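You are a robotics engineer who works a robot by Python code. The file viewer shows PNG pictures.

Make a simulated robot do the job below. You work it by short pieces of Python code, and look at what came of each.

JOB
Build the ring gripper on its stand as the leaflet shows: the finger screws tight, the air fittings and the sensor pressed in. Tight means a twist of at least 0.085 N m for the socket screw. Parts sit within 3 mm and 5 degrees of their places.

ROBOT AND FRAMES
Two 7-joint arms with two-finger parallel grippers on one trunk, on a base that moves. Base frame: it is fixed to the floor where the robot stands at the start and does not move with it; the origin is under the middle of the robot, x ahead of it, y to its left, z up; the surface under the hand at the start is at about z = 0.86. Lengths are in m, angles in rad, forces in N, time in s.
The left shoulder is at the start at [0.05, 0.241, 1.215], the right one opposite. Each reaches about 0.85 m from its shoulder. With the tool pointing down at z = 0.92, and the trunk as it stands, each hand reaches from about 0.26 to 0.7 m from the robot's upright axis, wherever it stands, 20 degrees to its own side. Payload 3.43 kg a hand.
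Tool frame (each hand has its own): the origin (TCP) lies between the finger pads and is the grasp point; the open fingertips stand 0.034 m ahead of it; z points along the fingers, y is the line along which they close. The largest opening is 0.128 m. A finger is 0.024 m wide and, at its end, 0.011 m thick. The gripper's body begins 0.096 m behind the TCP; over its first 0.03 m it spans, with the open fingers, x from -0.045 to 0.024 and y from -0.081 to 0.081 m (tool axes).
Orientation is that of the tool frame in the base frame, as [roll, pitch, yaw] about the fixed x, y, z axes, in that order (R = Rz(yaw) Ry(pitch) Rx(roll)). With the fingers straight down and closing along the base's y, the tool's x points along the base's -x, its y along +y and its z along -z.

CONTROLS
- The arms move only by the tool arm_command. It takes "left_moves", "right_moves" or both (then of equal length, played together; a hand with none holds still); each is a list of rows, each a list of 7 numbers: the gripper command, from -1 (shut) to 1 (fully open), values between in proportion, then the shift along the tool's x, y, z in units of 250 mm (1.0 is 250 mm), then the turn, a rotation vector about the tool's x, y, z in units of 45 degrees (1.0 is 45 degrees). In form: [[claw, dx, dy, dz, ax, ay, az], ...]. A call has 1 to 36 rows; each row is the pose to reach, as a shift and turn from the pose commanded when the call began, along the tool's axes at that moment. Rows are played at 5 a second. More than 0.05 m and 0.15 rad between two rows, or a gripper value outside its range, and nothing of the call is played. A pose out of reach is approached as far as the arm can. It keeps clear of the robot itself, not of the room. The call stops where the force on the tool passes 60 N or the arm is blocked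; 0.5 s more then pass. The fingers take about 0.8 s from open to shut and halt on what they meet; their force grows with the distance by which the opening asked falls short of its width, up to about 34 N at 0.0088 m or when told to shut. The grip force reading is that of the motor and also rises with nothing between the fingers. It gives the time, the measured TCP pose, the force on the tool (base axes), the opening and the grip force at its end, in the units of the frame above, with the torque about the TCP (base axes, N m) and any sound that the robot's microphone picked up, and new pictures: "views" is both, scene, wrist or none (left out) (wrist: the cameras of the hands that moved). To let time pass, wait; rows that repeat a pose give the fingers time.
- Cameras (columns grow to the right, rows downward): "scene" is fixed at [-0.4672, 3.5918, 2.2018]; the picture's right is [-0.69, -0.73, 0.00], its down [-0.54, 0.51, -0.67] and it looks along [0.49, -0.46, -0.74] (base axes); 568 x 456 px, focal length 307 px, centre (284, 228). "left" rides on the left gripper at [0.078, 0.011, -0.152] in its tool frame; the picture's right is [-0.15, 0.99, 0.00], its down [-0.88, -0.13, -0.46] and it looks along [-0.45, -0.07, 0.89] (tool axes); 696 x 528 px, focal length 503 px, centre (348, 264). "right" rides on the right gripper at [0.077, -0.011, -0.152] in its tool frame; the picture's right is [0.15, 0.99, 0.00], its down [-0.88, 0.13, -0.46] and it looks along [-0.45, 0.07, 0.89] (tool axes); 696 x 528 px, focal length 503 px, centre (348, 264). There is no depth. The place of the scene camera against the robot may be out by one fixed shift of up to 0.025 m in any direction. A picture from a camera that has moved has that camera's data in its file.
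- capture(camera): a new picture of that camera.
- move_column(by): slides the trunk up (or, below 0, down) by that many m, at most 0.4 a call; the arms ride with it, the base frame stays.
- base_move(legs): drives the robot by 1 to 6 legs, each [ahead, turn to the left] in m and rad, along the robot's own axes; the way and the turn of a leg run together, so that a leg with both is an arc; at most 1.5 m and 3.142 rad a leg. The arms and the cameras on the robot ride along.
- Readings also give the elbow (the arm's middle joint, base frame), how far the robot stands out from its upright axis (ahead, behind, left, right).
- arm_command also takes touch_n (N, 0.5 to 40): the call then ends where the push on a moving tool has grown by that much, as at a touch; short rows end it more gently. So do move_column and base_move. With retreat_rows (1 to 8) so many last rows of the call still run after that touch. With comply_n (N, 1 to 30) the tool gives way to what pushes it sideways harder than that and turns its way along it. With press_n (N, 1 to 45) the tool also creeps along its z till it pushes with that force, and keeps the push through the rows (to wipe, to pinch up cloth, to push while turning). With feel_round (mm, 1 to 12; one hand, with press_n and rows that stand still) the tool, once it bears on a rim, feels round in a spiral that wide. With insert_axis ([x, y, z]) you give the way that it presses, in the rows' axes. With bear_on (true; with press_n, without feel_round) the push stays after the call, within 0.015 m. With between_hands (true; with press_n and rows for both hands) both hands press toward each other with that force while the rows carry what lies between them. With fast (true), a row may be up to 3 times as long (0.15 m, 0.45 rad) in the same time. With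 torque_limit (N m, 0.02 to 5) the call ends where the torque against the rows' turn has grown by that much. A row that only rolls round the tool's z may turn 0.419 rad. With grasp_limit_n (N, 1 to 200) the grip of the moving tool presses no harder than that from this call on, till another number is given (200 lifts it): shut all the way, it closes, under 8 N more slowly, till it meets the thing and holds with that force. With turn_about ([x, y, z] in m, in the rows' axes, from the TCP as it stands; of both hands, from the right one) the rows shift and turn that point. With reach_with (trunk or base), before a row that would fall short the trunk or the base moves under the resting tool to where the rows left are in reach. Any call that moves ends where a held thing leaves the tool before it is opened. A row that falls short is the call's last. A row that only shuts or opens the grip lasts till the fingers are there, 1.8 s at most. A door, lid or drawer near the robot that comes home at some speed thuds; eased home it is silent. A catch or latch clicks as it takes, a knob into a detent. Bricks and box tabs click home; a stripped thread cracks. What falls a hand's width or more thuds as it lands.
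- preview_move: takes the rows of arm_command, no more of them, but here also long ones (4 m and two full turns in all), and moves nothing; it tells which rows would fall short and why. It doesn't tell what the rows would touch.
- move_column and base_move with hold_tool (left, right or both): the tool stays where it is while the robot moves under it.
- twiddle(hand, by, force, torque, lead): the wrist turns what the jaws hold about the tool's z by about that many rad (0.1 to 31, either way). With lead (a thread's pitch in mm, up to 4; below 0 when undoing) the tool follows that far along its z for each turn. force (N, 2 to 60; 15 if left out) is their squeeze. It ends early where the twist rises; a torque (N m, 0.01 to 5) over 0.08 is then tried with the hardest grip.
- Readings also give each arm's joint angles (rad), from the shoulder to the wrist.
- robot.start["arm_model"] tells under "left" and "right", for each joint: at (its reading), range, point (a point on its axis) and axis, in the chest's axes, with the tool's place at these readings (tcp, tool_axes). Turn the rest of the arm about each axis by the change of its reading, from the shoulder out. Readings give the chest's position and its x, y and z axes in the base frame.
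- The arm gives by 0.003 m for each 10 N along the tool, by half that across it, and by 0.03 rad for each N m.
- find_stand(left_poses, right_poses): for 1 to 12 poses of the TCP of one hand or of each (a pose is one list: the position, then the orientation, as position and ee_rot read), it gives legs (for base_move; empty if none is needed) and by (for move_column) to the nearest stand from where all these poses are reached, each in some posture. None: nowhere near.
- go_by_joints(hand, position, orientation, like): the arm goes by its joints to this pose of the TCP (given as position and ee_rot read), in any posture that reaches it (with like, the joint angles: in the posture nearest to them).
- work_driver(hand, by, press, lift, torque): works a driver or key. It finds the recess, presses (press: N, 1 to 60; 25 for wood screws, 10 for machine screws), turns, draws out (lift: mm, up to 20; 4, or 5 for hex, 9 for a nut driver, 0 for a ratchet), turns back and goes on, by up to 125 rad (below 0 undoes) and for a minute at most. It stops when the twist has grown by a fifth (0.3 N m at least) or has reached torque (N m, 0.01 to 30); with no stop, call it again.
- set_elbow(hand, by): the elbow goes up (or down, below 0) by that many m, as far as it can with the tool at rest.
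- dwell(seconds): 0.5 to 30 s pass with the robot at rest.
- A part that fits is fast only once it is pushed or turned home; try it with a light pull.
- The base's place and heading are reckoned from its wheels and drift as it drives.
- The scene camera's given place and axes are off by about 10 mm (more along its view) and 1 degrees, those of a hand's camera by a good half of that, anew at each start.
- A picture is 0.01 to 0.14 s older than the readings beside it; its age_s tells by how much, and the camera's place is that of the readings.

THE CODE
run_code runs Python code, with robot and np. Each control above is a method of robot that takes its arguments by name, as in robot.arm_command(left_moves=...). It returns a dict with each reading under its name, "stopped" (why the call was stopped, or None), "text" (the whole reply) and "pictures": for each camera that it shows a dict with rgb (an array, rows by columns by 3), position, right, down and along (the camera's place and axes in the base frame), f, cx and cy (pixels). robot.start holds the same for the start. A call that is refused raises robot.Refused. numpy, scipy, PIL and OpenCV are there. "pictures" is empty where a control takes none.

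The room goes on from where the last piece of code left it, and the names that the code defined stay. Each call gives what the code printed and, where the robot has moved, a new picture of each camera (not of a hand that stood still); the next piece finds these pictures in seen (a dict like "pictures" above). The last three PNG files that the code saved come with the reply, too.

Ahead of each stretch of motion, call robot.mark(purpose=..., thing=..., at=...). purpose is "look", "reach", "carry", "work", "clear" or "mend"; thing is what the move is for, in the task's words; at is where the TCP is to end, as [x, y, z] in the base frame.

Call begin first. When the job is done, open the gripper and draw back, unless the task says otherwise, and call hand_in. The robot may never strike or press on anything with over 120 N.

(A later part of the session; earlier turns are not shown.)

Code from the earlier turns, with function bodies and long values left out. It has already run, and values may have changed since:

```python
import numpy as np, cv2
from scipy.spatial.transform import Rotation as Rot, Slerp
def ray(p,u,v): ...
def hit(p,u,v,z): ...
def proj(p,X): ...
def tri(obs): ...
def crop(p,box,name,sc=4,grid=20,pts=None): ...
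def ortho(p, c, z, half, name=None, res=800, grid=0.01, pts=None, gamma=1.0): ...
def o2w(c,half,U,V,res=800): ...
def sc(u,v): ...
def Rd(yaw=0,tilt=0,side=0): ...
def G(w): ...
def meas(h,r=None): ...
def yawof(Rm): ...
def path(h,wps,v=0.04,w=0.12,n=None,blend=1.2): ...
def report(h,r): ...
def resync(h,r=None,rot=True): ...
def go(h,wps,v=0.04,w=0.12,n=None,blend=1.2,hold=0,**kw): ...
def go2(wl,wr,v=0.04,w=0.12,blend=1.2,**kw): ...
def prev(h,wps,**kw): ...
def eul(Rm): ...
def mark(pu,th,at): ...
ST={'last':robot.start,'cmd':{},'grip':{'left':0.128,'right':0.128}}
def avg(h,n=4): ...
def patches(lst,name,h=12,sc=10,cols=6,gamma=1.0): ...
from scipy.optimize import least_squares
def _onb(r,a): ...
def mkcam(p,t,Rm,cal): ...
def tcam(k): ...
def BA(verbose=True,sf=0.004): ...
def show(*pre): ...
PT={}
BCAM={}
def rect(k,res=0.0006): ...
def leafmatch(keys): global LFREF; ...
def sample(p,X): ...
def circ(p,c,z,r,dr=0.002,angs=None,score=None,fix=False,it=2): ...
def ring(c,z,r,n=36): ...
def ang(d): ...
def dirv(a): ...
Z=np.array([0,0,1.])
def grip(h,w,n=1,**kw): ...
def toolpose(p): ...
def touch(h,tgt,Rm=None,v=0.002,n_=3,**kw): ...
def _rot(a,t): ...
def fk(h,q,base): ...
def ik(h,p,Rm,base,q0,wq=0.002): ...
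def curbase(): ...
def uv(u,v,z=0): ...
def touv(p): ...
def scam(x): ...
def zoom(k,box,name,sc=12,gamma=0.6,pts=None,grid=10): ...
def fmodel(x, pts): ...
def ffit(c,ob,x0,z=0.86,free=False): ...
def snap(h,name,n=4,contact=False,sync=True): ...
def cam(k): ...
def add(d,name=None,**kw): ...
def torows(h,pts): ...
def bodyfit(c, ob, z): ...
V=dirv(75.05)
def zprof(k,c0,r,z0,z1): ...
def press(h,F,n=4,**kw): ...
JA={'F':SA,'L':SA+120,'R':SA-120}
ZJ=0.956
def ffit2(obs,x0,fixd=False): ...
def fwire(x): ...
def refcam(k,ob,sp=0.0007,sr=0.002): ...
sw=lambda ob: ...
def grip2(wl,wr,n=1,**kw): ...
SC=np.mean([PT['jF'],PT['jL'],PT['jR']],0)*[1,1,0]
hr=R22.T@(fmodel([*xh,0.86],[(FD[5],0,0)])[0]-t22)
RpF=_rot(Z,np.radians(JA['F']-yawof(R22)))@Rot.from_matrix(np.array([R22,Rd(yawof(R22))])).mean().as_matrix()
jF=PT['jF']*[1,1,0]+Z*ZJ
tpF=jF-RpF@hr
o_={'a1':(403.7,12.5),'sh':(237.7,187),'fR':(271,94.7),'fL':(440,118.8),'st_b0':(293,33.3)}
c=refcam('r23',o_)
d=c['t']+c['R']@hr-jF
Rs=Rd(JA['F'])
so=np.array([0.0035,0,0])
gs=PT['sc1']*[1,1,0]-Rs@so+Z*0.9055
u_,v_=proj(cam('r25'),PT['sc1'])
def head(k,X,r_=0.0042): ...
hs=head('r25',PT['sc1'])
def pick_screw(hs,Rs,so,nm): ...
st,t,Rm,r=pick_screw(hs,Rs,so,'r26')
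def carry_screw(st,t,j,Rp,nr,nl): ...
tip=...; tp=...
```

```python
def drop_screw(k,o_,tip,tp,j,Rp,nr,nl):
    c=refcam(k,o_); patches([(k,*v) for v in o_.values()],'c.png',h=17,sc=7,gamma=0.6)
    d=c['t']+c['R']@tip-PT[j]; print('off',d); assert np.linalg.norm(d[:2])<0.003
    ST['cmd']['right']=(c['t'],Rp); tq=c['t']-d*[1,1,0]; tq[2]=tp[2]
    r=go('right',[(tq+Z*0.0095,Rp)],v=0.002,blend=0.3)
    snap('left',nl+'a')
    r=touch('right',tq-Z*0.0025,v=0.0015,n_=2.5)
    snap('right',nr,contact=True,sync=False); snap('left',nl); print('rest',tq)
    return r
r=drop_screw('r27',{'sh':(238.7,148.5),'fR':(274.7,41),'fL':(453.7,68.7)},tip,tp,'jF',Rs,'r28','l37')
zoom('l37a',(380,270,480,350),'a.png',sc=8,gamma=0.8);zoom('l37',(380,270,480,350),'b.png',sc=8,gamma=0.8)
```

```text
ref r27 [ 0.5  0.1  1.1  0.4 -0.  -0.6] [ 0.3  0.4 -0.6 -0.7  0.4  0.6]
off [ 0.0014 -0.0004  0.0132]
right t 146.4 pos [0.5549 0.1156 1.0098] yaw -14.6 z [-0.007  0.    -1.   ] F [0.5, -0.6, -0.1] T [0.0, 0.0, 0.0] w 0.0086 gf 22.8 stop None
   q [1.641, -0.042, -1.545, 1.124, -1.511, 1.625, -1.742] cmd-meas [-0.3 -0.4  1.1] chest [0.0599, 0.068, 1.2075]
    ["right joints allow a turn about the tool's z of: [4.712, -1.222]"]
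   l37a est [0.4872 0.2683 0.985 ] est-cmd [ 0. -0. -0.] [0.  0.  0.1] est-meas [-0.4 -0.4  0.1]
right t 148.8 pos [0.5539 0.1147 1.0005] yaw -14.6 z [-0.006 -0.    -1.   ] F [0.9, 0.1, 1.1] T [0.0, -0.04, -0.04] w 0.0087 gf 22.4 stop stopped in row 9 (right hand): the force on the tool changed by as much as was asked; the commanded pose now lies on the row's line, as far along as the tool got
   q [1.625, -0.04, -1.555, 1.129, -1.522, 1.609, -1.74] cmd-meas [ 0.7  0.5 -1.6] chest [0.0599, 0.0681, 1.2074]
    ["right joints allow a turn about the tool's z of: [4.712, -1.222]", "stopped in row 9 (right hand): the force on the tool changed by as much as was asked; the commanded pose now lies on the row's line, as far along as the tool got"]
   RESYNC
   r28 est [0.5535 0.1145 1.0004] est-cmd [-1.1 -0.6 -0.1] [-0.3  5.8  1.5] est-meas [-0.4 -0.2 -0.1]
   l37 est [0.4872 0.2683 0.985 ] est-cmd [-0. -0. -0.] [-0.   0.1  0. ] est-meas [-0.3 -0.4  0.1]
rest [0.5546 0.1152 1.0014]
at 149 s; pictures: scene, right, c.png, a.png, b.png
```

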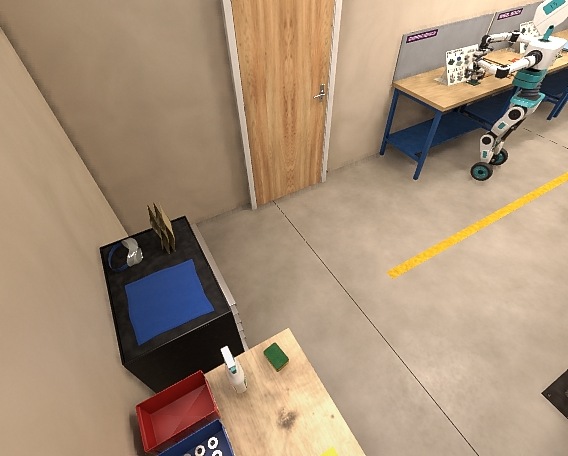

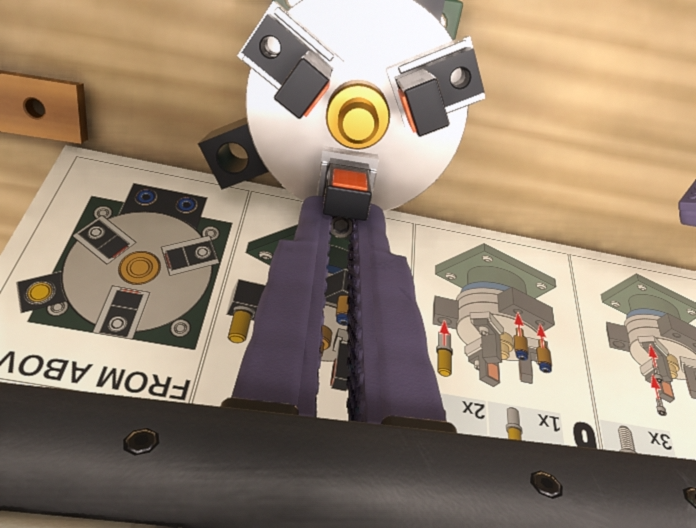

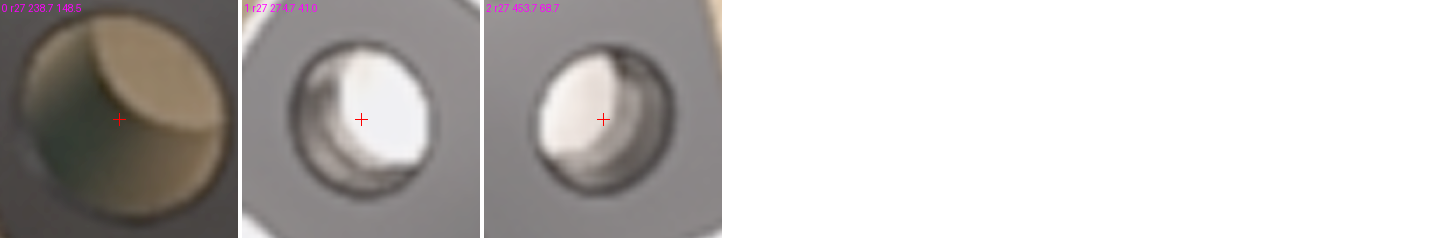

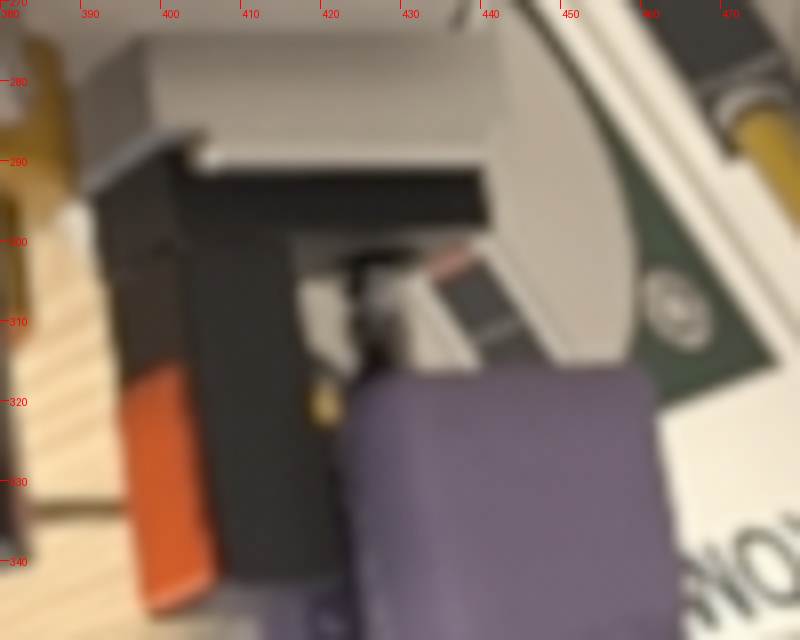

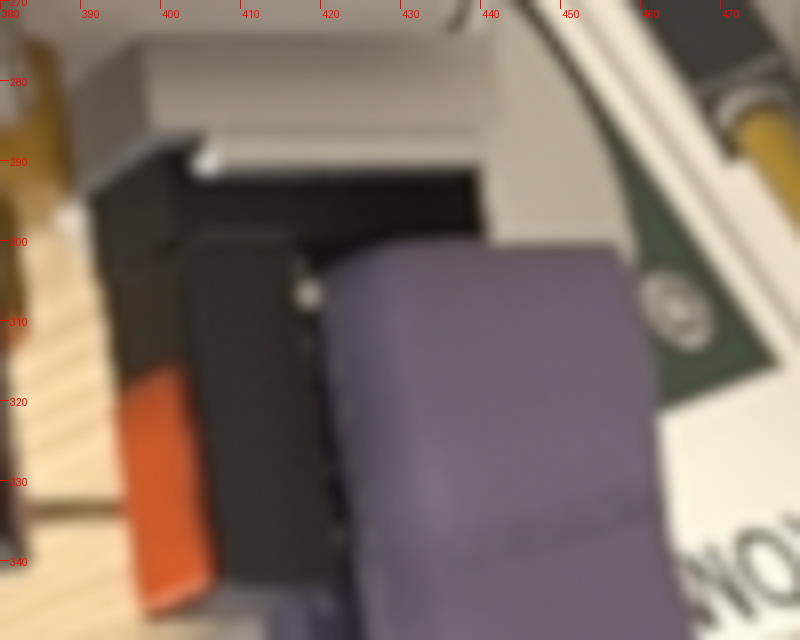

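```python
_snap=snap
def snap(h,name,n=4,contact=False,sync=True):
    R_=ST['cmd'][h][1]; p=_snap(h,name,n,contact,sync)
    if sync and not contact: ST['cmd'][h]=(ST['cmd'][h][0],Rot.from_matrix(np.array([R_,R_,ST['cmd'][h][1]])).mean().as_matrix())
    return p
def next_screw(sc,Rs,so,k):
    t=ST['cmd']['right'][0]; mark('clear','screw',t+Z*0.05)
    grip('right',0.02)
    gs=PT[sc]*[1,1,0]-Rs@so+Z*0.905; mark('reach','screw',gs)
    go('right',[(t+Z*0.048,None,None,0.018),(gs+Z*0.12+V*0.06,Rs,0.022),(gs+Z*0.018,None,None,0.025)],v=0.04)
    snap('right',k); return head(k,PT[sc]*[1,1,0]+Z*0.8777,0.0048)
Rs=Rd(JA['L']-180); so=np.array([-0.004,0,0])
hs=next_screw('sc2',Rs,so,'r29'); snap('left','l38'); zoom('l38',(380,270,480,350),'a.png',sc=8,gamma=0.8)
assert np.linalg.norm(hs[:2]-PT['sc2'][:2])<0.002
st,t,Rm,r=pick_screw(hs,Rs,so,'r30')
zoom('r30',(300,180,390,270),'c.png',sc=8,gamma=0.8,pts=proj(cam('r30'),ring(t+Rm@st,hs[2],0.0049,16)))
if 0.008<r['right_gripper_width']<0.0105 and -0.006<st[0]<-0.0025:
    tip,tp=carry_screw(st,ST['cmd']['right'][0],'jL',Rs,'r31','l39')
    zoom('l39',(300,250,420,350),'b.png',sc=8,gamma=0.8)
```

```text
right t 149.6 pos [0.5539 0.1146 1.0004] yaw -14.6 z [-0.007 -0.001 -1.   ] F [-0.6, 0.4, -0.7] T [-0.03, 0.02, 0.0] w 0.0195 gf 0.0 stop None
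   q [1.625, -0.04, -1.555, 1.129, -1.522, 1.609, -1.74] cmd-meas [0.7 0.6 0.1] chest [0.0599, 0.0681, 1.2075]
    ["right joints allow a turn about the tool's z of: [4.712, -1.222]"]
right t 153.9 pos [ 0.4821 -0.1298  0.9223] yaw -74.7 z [ 0.    -0.004 -1.   ] F [0.3, -0.3, 0.3] T [-0.01, 0.03, -0.02] w 0.0195 gf 0.0 stop None
   q [1.506, 0.789, -1.653, 1.916, -1.658, 1.47, -0.726] cmd-meas [1.1 0.4 0.7] chest [0.0599, 0.068, 1.2075]
    ["right joints allow a turn about the tool's z of: [3.665, -2.269]"]
   r29 est [ 0.4823 -0.1297  0.9223] est-cmd [-0.9 -0.3 -0.7] [-2.4 -0.1 -0.8] est-meas [ 0.2  0.1 -0. ]
   head (array([ 0.4847, -0.1342]), 0.00486, 6e-05) [ 0.4 -0.9]
   l38 est [0.4872 0.2683 0.985 ] est-cmd [ 0. -0.  0.] [ 0. -0.  0.] est-meas [-0.4 -0.4  0.1]
right t 155.3 pos [ 0.4843 -0.1286  0.9042] yaw -74.8 z [-0.    -0.002 -1.   ] F [0.1, -0.2, -0.2] T [0.01, 0.0, 0.03] w 0.0195 gf 0.0 stop None
   q [1.475, 0.782, -1.669, 1.901, -1.689, 1.44, -0.731] cmd-meas [-0.7 -1.8  0.8] chest [0.0598, 0.0681, 1.2075]
    ["right joints allow a turn about the tool's z of: [3.665, -2.269]"]
right t 156.4 pos [ 0.4844 -0.1286  0.9041] yaw -74.8 z [-0.    -0.002 -1.   ] F [-0.1, -0.1, 0.5] T [-0.03, 0.0, 0.01] w 0.0085 gf 24.4 stop None
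   q [1.475, 0.782, -1.669, 1.899, -1.689, 1.44, -0.731] cmd-meas [-0.8 -1.8  0.9] chest [0.0599, 0.0681, 1.2075]
    ["right joints allow a turn about the tool's z of: [3.665, -2.269]"]
   r30 est [ 0.4836 -0.1289  0.9044] est-cmd [-0.   1.4 -0.6] [-1.8 -0.1 -1.2] est-meas [-0.8 -0.3  0.3]
head in tool [-0.0044  0.0001  0.0268] (array([ 0.4848, -0.1332]), 0.0049, 0.0001)
rest at [0.5009 0.1691 1.0008]
right t 160.5 pos [0.5025 0.1698 1.0134] yaw -74.9 z [-0.001 -0.003 -1.   ] F [-0.6, 0.6, -0.7] T [-0.02, 0.01, -0.01] w 0.0085 gf 24.4 stop None
   q [1.674, -0.154, -1.562, 1.189, -1.475, 1.604, -0.515] cmd-meas [-1.6 -0.7 -0.6] chest [0.0609, 0.0677, 1.2083]
    ["right joints allow a turn about the tool's z of: [3.491, -2.443]"]
   r31 est [0.5019 0.17   1.0132] est-cmd [1.1 0.8 0.5] [-2.5  0.  -1.7] est-meas [-0.6  0.2 -0.2]
   l39 est [0.4872 0.2683 0.985 ] est-cmd [-0.   0.1  0. ] [-0. -0.  0.] est-meas [-0.3 -0.5  0.1]
at 161 s; pictures: scene, right, a.png, c.png, b.png
```

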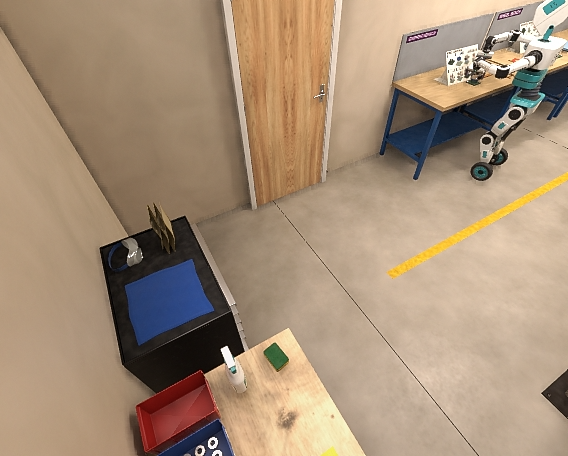

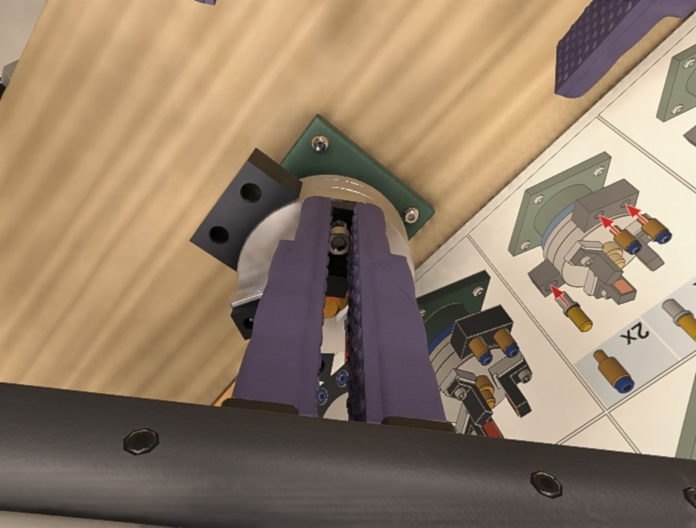

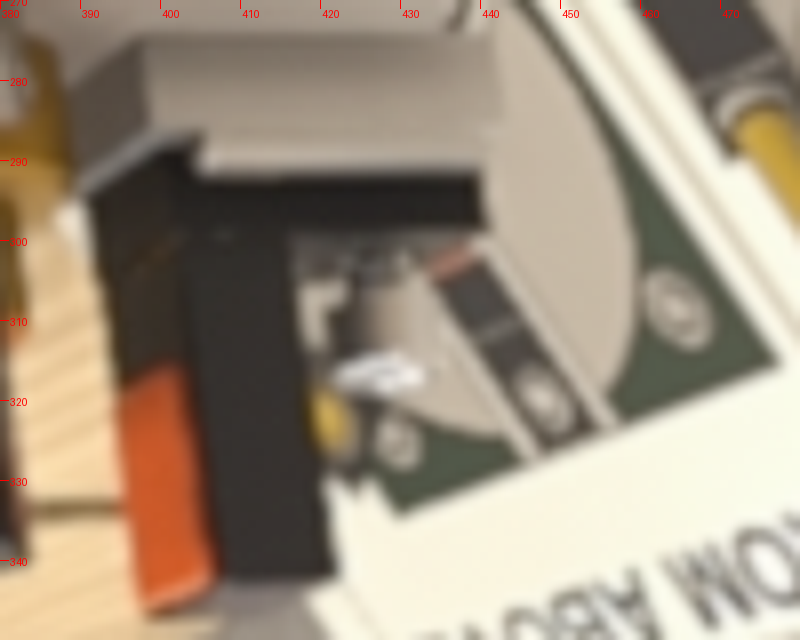

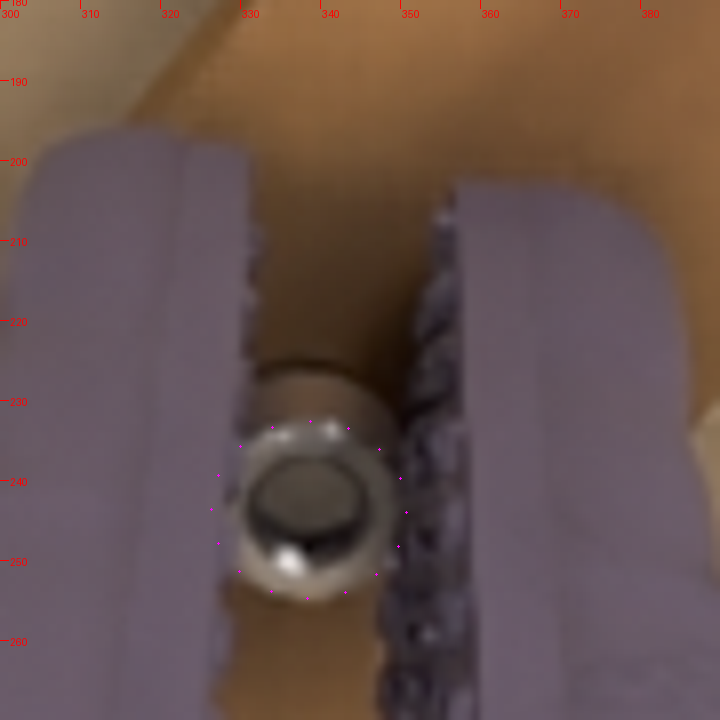

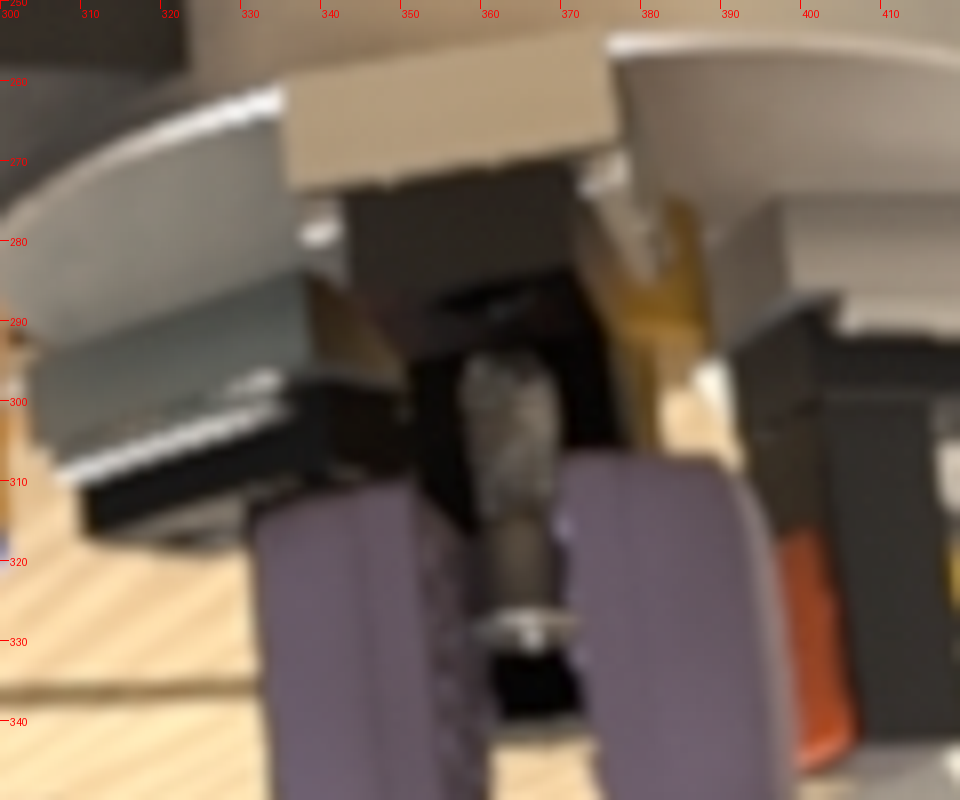

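```python
r=drop_screw('r31',{'a1':(250.8,192.7),'a2':(219,235),'st_b1':(320,143.7),'st_b2':(411.5,215)},tip,tp,'jL',Rs,'r32','l40')
zoom('l40a',(300,250,420,350),'a.png',sc=7,gamma=0.7);zoom('l40',(300,250,420,350),'b.png',sc=7,gamma=0.7)
```

```text
ref r31 [ 0.  -0.5  0.8 -1.4 -2.5 -1.1] [-0.6 -0.7 -0.1  0.1  0.6  0.4  0.3  0.6]
off [0.0012 0.0002 0.0134]
right t 161.3 pos [0.5019 0.1703 1.011 ] yaw -75.0 z [-0.    -0.001 -1.   ] F [0.0, -0.2, -0.4] T [-0.03, 0.0, -0.03] w 0.0085 gf 24.0 stop None
   q [1.669, -0.152, -1.567, 1.197, -1.478, 1.599, -0.51] cmd-meas [-1.1 -1.  -0.7] chest [0.0609, 0.0676, 1.2083]
    ["right joints allow a turn about the tool's z of: [3.491, -2.443]"]
   l40a est [0.4872 0.2683 0.985 ] est-cmd [-0. -0.  0.] [ 0. -0.  0.] est-meas [-0.3 -0.4  0.1]
right t 163.7 pos [0.4994 0.169  1.    ] yaw -74.9 z [-0.002 -0.002 -1.   ] F [1.1, -0.2, 0.9] T [-0.04, -0.04, 0.01] w 0.0085 gf 23.7 stop stopped in row 9 (right hand): the force on the tool changed by as much as was asked; the commanded pose now lies on the row's line, as far along as the tool got
   q [1.653, -0.15, -1.58, 1.204, -1.489, 1.583, -0.506] cmd-meas [ 1.4  0.3 -1.7] chest [0.0609, 0.0676, 1.2083]
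    ["right joints allow a turn about the tool's z of: [3.491, -2.443]", "stopped in row 9 (right hand): the force on the tool changed by as much as was asked; the commanded pose now lies on the row's line, as far along as the tool got"]
   RESYNC
   r32 est [0.4988 0.1698 1.0001] est-cmd [-2.   0.5  0.1] [-2.1  1.9 -2.7] est-meas [-0.6  0.8  0.1]
   l40 est [0.4872 0.2683 0.985 ] est-cmd [ 0. -0.  0.] [ 0.  0. -0.] est-meas [-0.4 -0.4  0.1]
rest [0.5008 0.1693 1.0008]
at 164 s; pictures: scene, right, c.png, a.png, b.png
```

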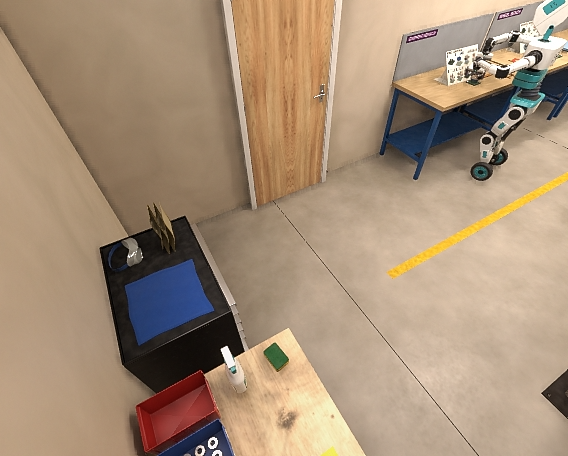

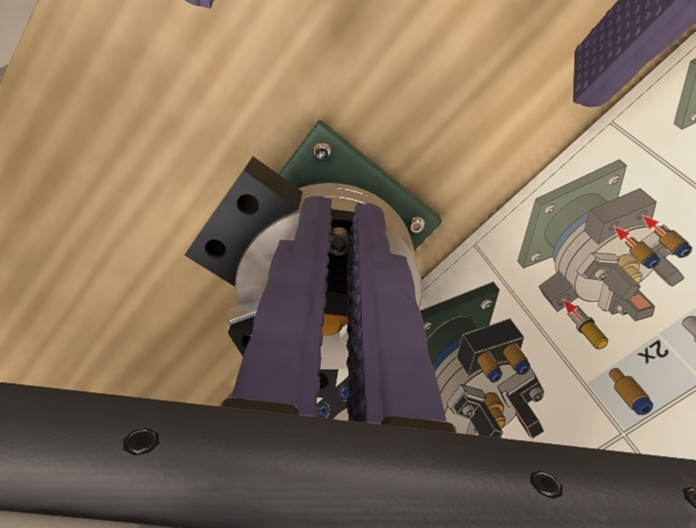

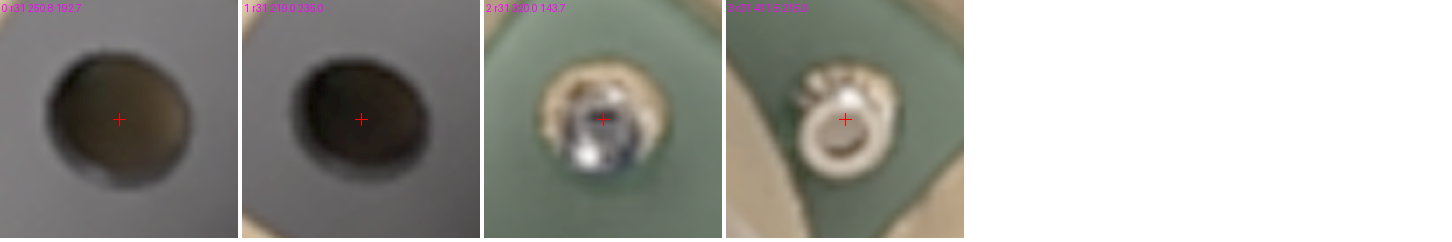

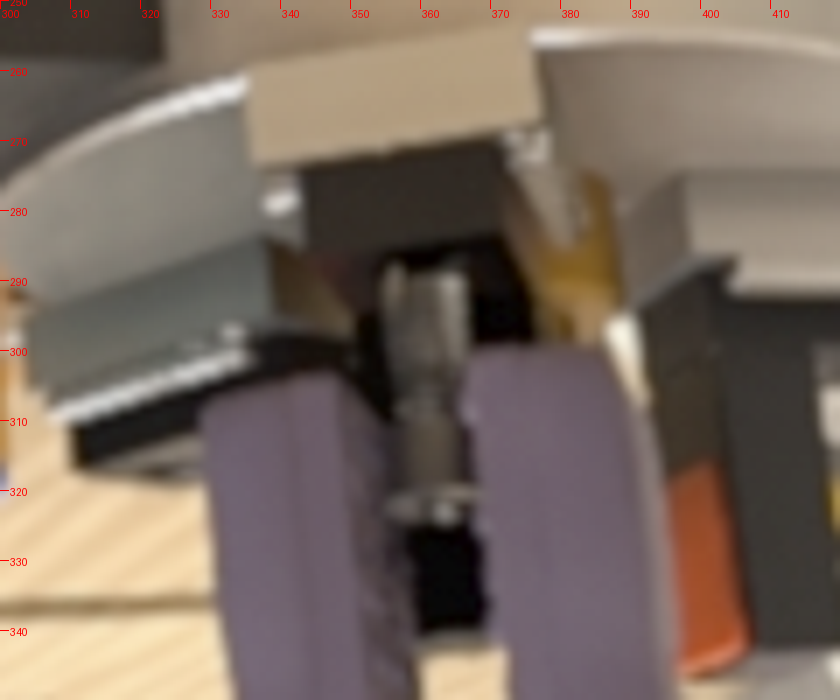

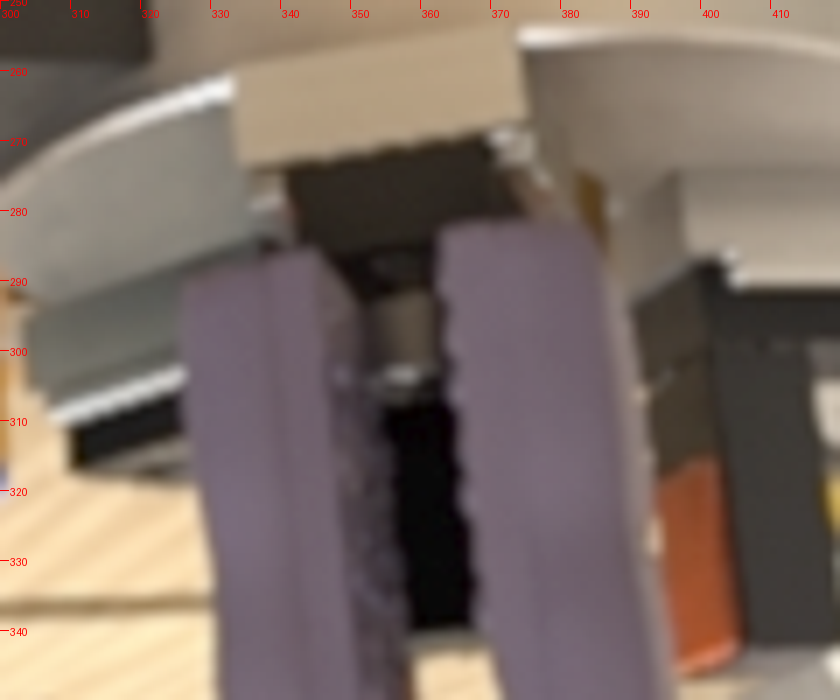

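```python
Rs=Rd(JA['R']); so=np.array([0.004,0,0])
hs=next_screw('sc3',Rs,so,'r33'); snap('left','l41'); zoom('l41',(280,230,480,370),'a.png',sc=6,gamma=0.8)
assert np.linalg.norm(hs[:2]-PT['sc3'][:2])<0.002
st,t,Rm,r=pick_screw((hs+PT['sc3'])/2,Rs,so,'r34')
zoom('r34',(300,180,390,270),'c.png',sc=8,gamma=0.8,pts=proj(cam('r34'),ring(t+Rm@st,hs[2],0.0049,16)))
if 0.008<r['right_gripper_width']<0.0105 and 0.0025<st[0]<0.006:
    tip,tp=carry_screw(st,ST['cmd']['right'][0],'jR',Rs,'r35','l42')
    zoom('l42',(270,260,390,360),'b.png',sc=8,gamma=0.8)
```

```text
right t 164.2 pos [0.4993 0.169  1.    ] yaw -74.9 z [-0.002 -0.002 -1.   ] F [-0.1, -0.3, 0.2] T [-0.01, 0.01, 0.04] w 0.0194 gf 0.0 stop None
   q [1.653, -0.15, -1.58, 1.206, -1.489, 1.583, -0.504] cmd-meas [1.5 0.3 0. ] chest [0.0609, 0.0677, 1.2083]
    ["right joints allow a turn about the tool's z of: [3.491, -2.443]"]
right t 168.5 pos [ 0.4689 -0.1776  0.9227] yaw -134.8 z [-0.002  0.    -1.   ] F [0.6, 0.0, 0.1] T [0.0, 0.02, -0.01] w 0.0225 gf 0.1 stop None
   q [1.555, 0.946, -1.702, 1.983, -1.635, 1.443, 0.227] cmd-meas [1.7 0.6 0.3] chest [0.0607, 0.0663, 1.2055]
    ["right joints allow a turn about the tool's z of: [2.793, -3.142]"]
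   r33 est [ 0.4698 -0.1769  0.9227] est-cmd [-0.7  0.1 -0.3] [ 0.1  1.6 -0.8] est-meas [0.9 0.7 0. ]
   head (array([ 0.4734, -0.1739]), 0.0047, 5e-05) [-0.   0.2]
   l41 est [0.4874 0.2688 0.9851] est-cmd [0.2 0.5 0.1] [ 0.8  1.3 -1. ] est-meas [-0.1  0.1 -0.3]
right t 169.7 pos [ 0.469  -0.1758  0.9052] yaw -134.8 z [-0.002  0.    -1.   ] F [-0.4, -0.7, -0.8] T [-0.02, 0.02, 0.01] w 0.0225 gf 0.0 stop None
   q [1.52, 0.937, -1.719, 1.967, -1.67, 1.41, 0.227] cmd-meas [ 1.6 -1.1 -0.2] chest [0.0607, 0.0664, 1.2054]
    ["right joints allow a turn about the tool's z of: [2.793, -3.142]"]
right t 171.1 pos [ 0.4691 -0.1758  0.9051] yaw -134.8 z [-0.002  0.    -1.   ] F [1.2, -0.5, -0.1] T [0.03, 0.02, -0.01] w 0.0083 gf 23.8 stop None
   q [1.518, 0.937, -1.717, 1.967, -1.67, 1.41, 0.227] cmd-meas [ 1.5 -1.1 -0.1] chest [0.0608, 0.0664, 1.2054]
    ["right joints allow a turn about the tool's z of: [2.793, -3.142]"]
   r34 est [ 0.4699 -0.1763  0.9049] est-cmd [-0.7  0.6 -0.1] [-0.2  1.4 -1. ] est-meas [ 0.8 -0.5 -0.2]
head in tool [0.0038 0.0002 0.0272] (array([ 0.4727, -0.1738]), 0.0049, 0.00021)
rest at [0.4818 0.0952 1.0012]
right t 175.0 pos [0.4822 0.0941 1.0123] yaw -134.8 z [-0.002  0.    -1.   ] F [0.1, 0.8, 0.8] T [-0.02, 0.04, 0.01] w 0.0083 gf 24.4 stop None
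   q [1.691, 0.113, -1.58, 1.539, -1.449, 1.58, 0.613] cmd-meas [-0.4  1.1  0.9] chest [0.06, 0.0674, 1.2064]
    ["right joints allow a turn about the tool's z of: [2.443, -3.491]"]
   r35 est [0.4821 0.0949 1.013 ] est-cmd [ 0.4 -0.2 -0.3] [-0.4  1.7 -0.8] est-meas [-0.1  0.8  0.7]
   l42 est [0.4872 0.2687 0.985 ] est-cmd [-0.2 -0.1 -0.1] [ 0.5 -0.2 -1.2] est-meas [-0.4 -0.   0.1]
at 175 s; pictures: scene, right, a.png, c.png, b.png
```

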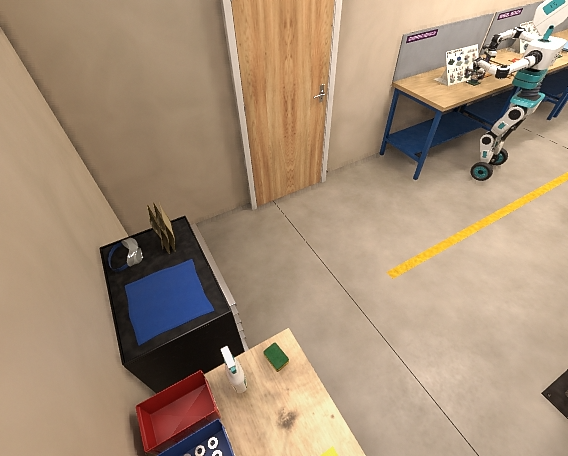

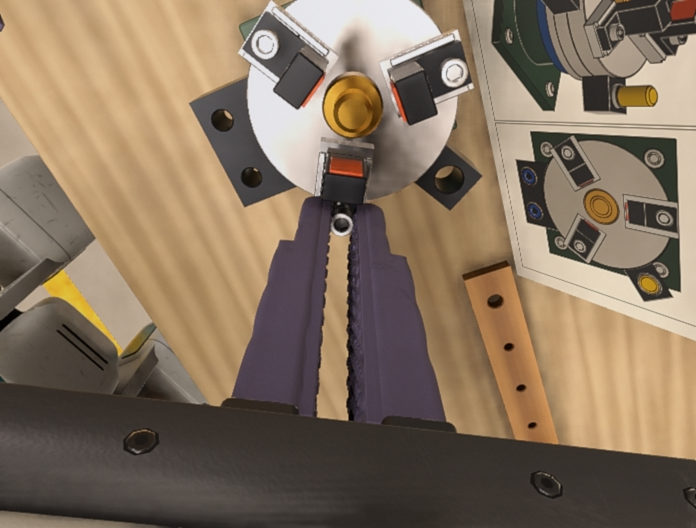

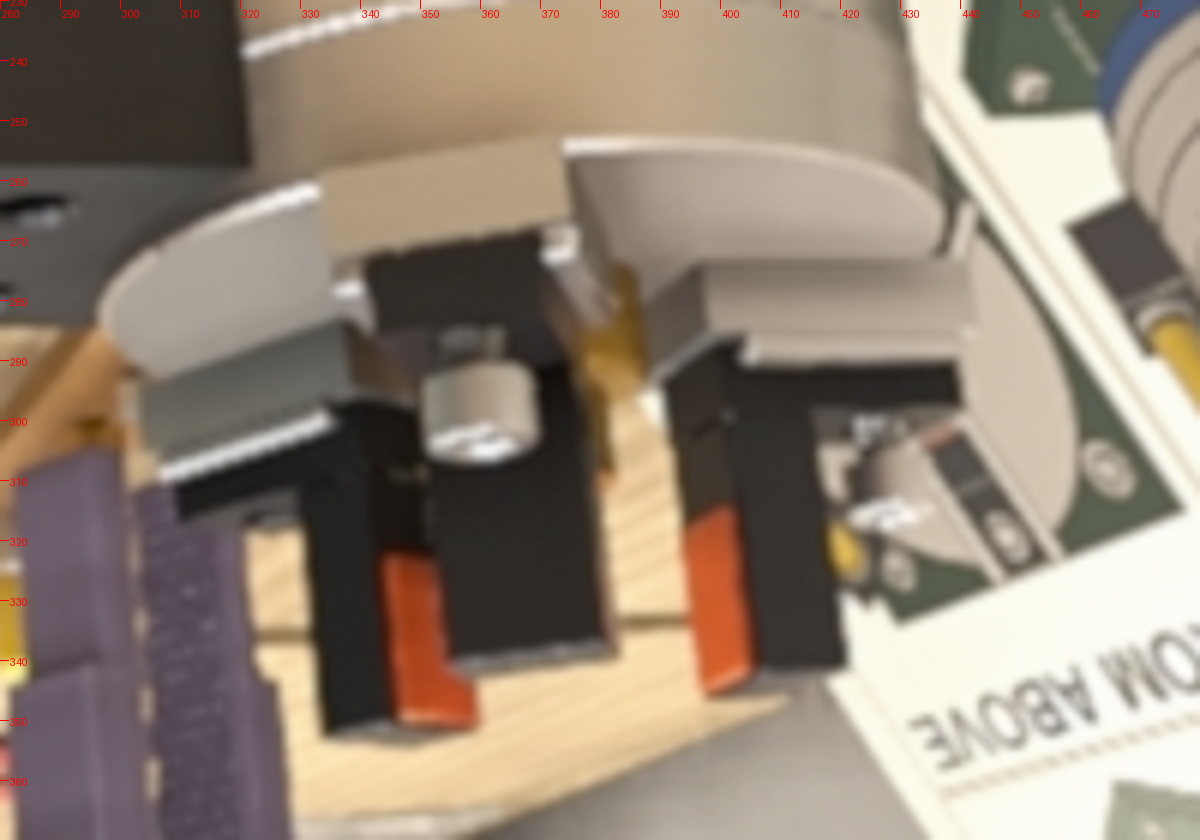

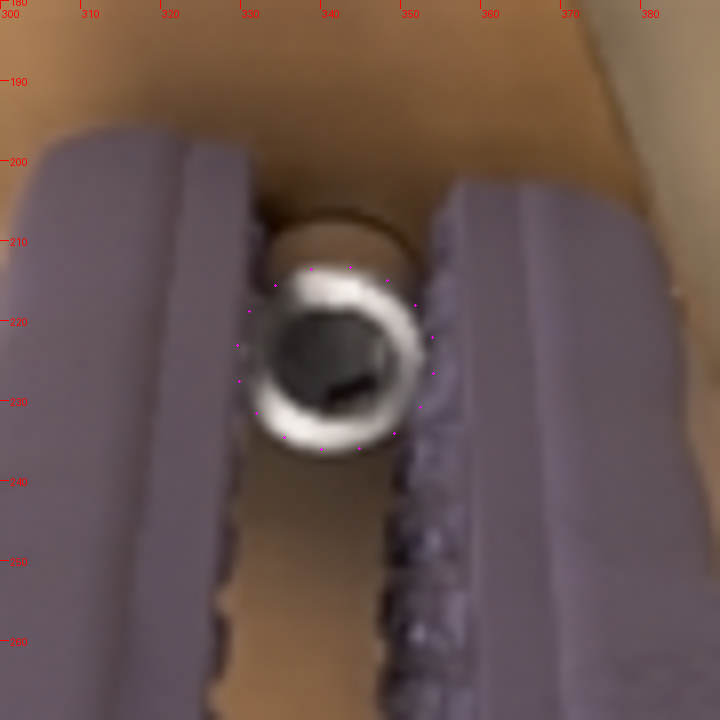

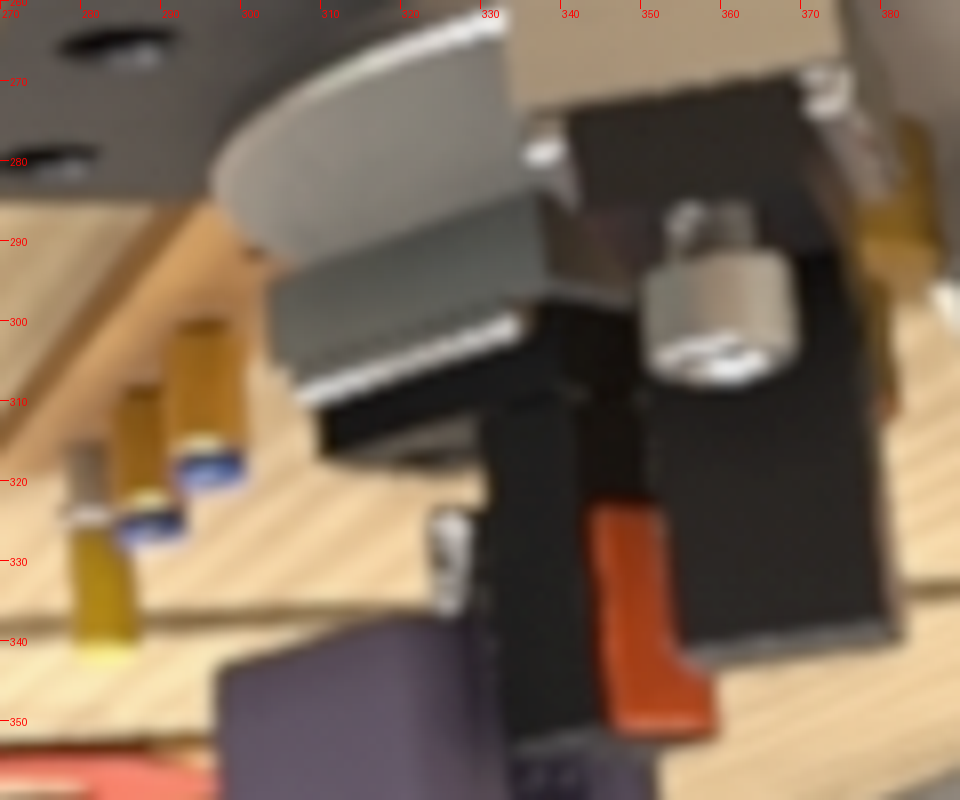

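```python
BODY={n:PT[n].copy() for n in ['jF','jL','jR','a1','a2','sh','fR','fL','fF']}
BODY['ctr']=SC+Z*0.971
for j in 'FLR': BODY['h'+j]=PT['j'+j]*[1,1,0]+Z*0.9732
def bodyref(k,ob):
    c=cam(k); X=np.array([BODY[n] for n in ob]); u=np.array(list(ob.values()))
    T=lambda d,X:(X-SC)@_rot(Z,d[3]).T+SC+d[:3]
    s=least_squares(lambda d:np.r_[(proj(c,T(d,X))-u).ravel()/0.5,d[:2]/0.002,d[2]/0.0006,d[3]/0.025],np.zeros(4),x_scale=1e-3)
    print('  body',k,(s.x*1e3).round(1),(s.fun[:-4]*0.5).round(1)); patches([(k,*v) for v in ob.values()],'c.png',h=17,sc=7,gamma=0.6)
    return {n:T(s.x,BODY[n]) for n in BODY},c
Bd,c=bodyref('r35',{'a1':(222.7,120.3),'a2':(251,177),'sh':(449,179.7),'hL':(264,43),'hF':(454.7,73.3),'ctr':(352.5,108.5)})
d=c['t']+c['R']@tip-Bd['jR']; print('off',d); assert np.linalg.norm(d[:2])<0.003
tq=c['t']-d*[1,1,0]*0.85; tq[2]=tp[2]
r=go('right',[(tq+Z*0.0095,None)],v=0.002,blend=0.3)
r=touch('right',tq-Z*0.0025,v=0.0015,n_=2.5)
snap('right','r36',contact=True,sync=False); snap('left','l43'); print('rest',tq)
zoom('l43',(270,260,390,360),'b.png',sc=8,gamma=0.8)
```

```text
body r35 [-0.3  1.3 -0.1  8. ] [-1.  -1.1  0.  -0.4  0.3 -1.   0.8 -0.4 -0.5 -1.4  0.3  4. ]
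off [ 0.0004 -0.0013  0.0118]
right t 175.7 pos [0.4818 0.0953 1.0122] yaw -134.8 z [-0.002  0.    -1.   ] F [1.1, 0.0, 0.9] T [0.03, 0.0, 0.01] w 0.0083 gf 24.3 stop None
   q [1.689, 0.11, -1.581, 1.538, -1.45, 1.578, 0.613] cmd-meas [-0.   0.8 -1.5] chest [0.0599, 0.0675, 1.2064]
    ["right joints allow a turn about the tool's z of: [2.443, -3.491]"]
right t 178.2 pos [0.4809 0.0961 0.9992] yaw -134.8 z [-0.003 -0.001 -1.   ] F [-1.5, 0.1, -0.6] T [-0.07, 0.01, 0.02] w 0.0083 gf 23.9 stop stopped in row 9 (right hand): the force on the tool changed by as much as was asked; the commanded pose now lies on the row's line, as far along as the tool got
   q [1.67, 0.108, -1.597, 1.543, -1.468, 1.56, 0.618] cmd-meas [ 0.9 -0.  -0.5] chest [0.0599, 0.0674, 1.2064]
    ["right joints allow a turn about the tool's z of: [2.443, -3.491]", "stopped in row 9 (right hand): the force on the tool changed by as much as was asked; the commanded pose now lies on the row's line, as far along as the tool got"]
   RESYNC
   r36 est [0.4818 0.0961 0.9997] est-cmd [0.  0.  0.5] [-0.7  3.2 -1.5] est-meas [ 0.9 -0.   0.5]
   l43 est [0.4871 0.2686 0.985 ] est-cmd [-0.1 -0.1  0. ] [ 0.4 -0.2 -1. ] est-meas [-0.4 -0.   0. ]
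rest [0.4818 0.0961 1.0012]
at 178 s; pictures: scene, right, c.png, b.png
```

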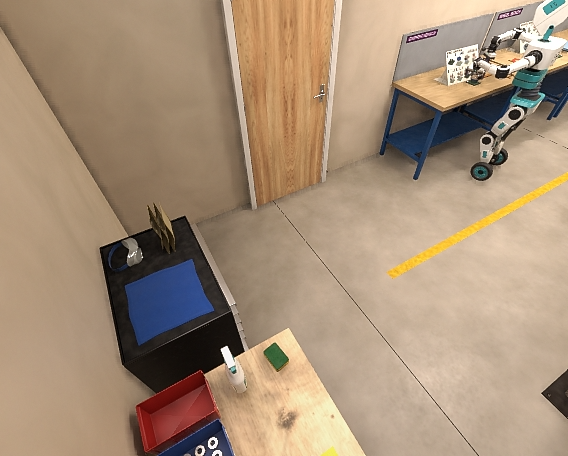

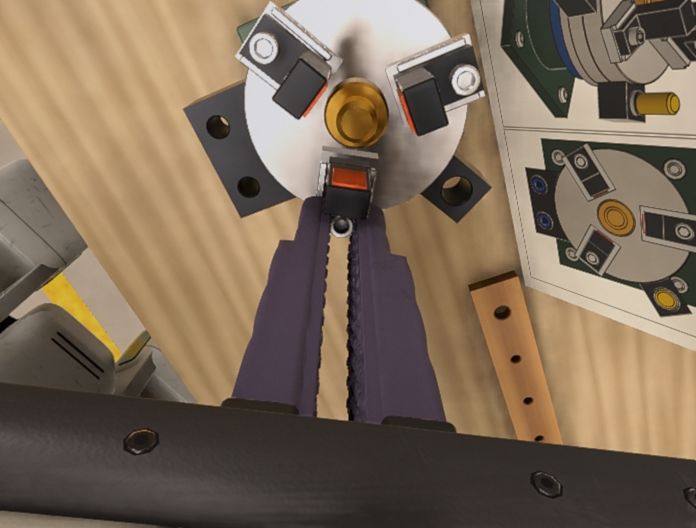

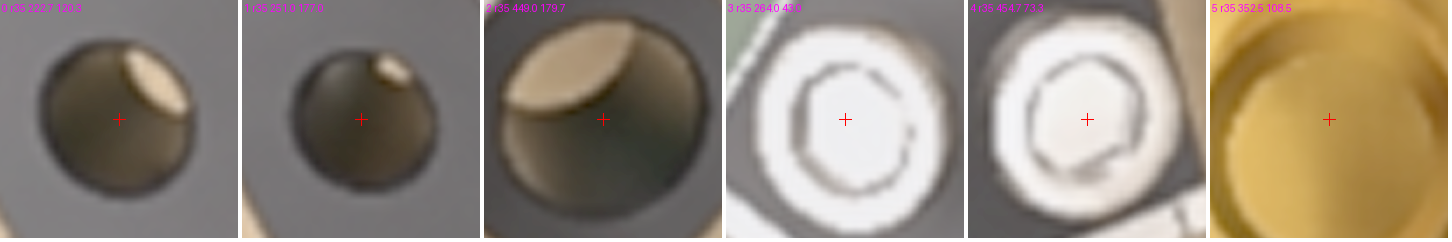

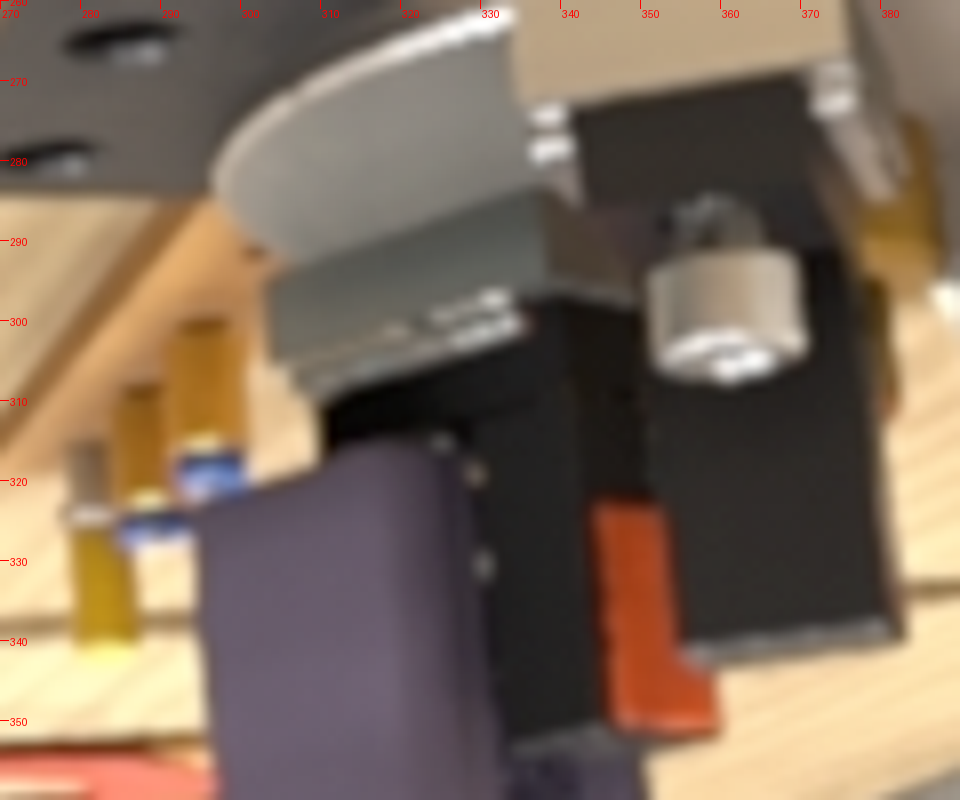

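```python
zoom('r0',(100,0,260,125),'a.png',sc=7,gamma=0.8); zoom('l25',(80,245,170,305),'b.png',sc=11,gamma=0.8)
c0=BCAM['r0']; c1=cam('l25')
print(tri([(c0,241,59.5),(c1,109,263)]),tri([(c0,122,53),(c1,140,291.5)]))
for z in (0.872,0.876):
    print(z,[touv(hit(c0,*a,z)).round(4) for a in [(241,59.5),(185,36),(129,13),(122,53),(219,52),(144,22)]])
b=curbase(); print(b)
K=hit(c0,200,42,0.874); print(K)
q=np.array(ST['last']['right_joint angles'])
for P,Rm_ in [(K+Z*0.15,Rd(-105)),(K+Z*0.03,Rd(-105))]:
    q,e=ik('right',P,Rm_,b,q); print(q,e,fk('right',q,b)[2][[3,5]])
prev('right',[(ST['cmd']['right'][0]+Z*0.05,None),(K+Z*0.12,Rd(-105)),(K+Z*0.028,None)])
qk=q
for H in ([0.38,0.02,1.08],[0.42,0.04,1.1]):
  for yaw in (110,125,140):
    q=qk.copy()
    for s in np.linspace(0,1,6)[1:]:
        Rr=Rd(-105+s*(yaw-360+105),45*s); q,e=ik('right',(K+Z*0.1)*(1-s)+s*(np.array(H)-Rr[:,2]*0.03),Rr,b,q)
    RL=np.stack([-Rr[:,1],-Rr[:,2],Rr[:,0]],1); ql,el=ik('left',np.array(H)-Rr[:,0]*0.06,RL,b,np.array(ST['last']['left_joint angles']))
    print(H,yaw,q.round(2),round(e,4),ql.round(2),round(el,4))
```

```text
(array([ 0.3112, -0.2166,  0.8706]), [0.0007, 0.0007]) (array([ 0.319 , -0.3115,  0.8738]), [0.0009, 0.0009])
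0.872 [array([ 0.357 , -0.1289,  0.872 ]), array([ 0.3576, -0.1755,  0.872 ]), array([ 0.3586, -0.2202,  0.872 ]), array([ 0.3899, -0.2195,  0.872 ]), array([ 0.3585, -0.147 ,  0.872 ]), array([ 0.3604, -0.2079,  0.872 ])]
0.876 [array([ 0.3564, -0.1283,  0.876 ]), array([ 0.357 , -0.1745,  0.876 ]), array([ 0.358 , -0.2188,  0.876 ]), array([ 0.389 , -0.2181,  0.876 ]), array([ 0.3579, -0.1463,  0.876 ]), array([ 0.3597, -0.2066,  0.876 ])]
(0.0599, 0.0674, -1.4267980332284689, 1.2064)
[ 0.3029 -0.2493  0.874 ]
[ 1.7487  1.5287 -1.4962  2.4933 -1.3318  1.7245 -0.349 ] 0.008672490521506789 [[ 0.1283 -0.4845  1.2137]
 [ 0.3153 -0.2539  1.2612]]
[ 1.4497  1.5232 -1.7648  2.4933 -1.8046  1.3931 -0.3436] 0.006399922519546191 [[ 0.1298 -0.4843  1.1985]
 [ 0.312  -0.2528  1.1387]]
16 right hand would fall short: row 12, 13, 14, 15, 16 (row 12: joint 4 at its end (1 is at the shoulder); short by 0.03 m and 0.035 rad; the last pose is in reach with the trunk moved by -0.15 m; with reach_with the robot looks for a place from which the rows are in reach)
[0.38, 0.02, 1.08] 110 [ 1.84  0.93 -1.68  2.07 -0.75  1.08  2.17] 0.0 [ 1.6   0.77 -1.2   2.49  1.48 -1.13 -0.96] 0.0027
[0.38, 0.02, 1.08] 125 [ 1.81  0.79 -1.67  1.88 -0.66  1.27  1.92] 0.0 [ 1.77  0.59 -1.27  2.49  1.4  -1.29 -0.51] 0.0198
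[0.38, 0.02, 1.08] 140 [ 1.78  0.64 -1.66  1.71 -0.62  1.46  1.7 ] 0.0 [ 1.92  0.34 -1.33  2.49  1.34 -1.51 -0.01] 0.0199
[0.42, 0.04, 1.1] 110 [ 1.86  0.8  -1.67  1.89 -0.71  1.13  2.14] 0.0 [ 1.6   0.85 -1.16  2.38  1.61 -1.12 -1.16] 0.0
[0.42, 0.04, 1.1] 125 [ 1.82  0.66 -1.65  1.68 -0.63  1.34  1.89] 0.0 [ 1.69  0.75 -1.19  2.49  1.4  -1.26 -0.67] 0.0006
[0.42, 0.04, 1.1] 140 [ 1.8   0.5  -1.65  1.48 -0.59  1.55  1.67] 0.0 [ 1.84  0.54 -1.26  2.49  1.33 -1.47 -0.22] 0.0076
at 178 s; pictures: scene, a.png, b.png
```

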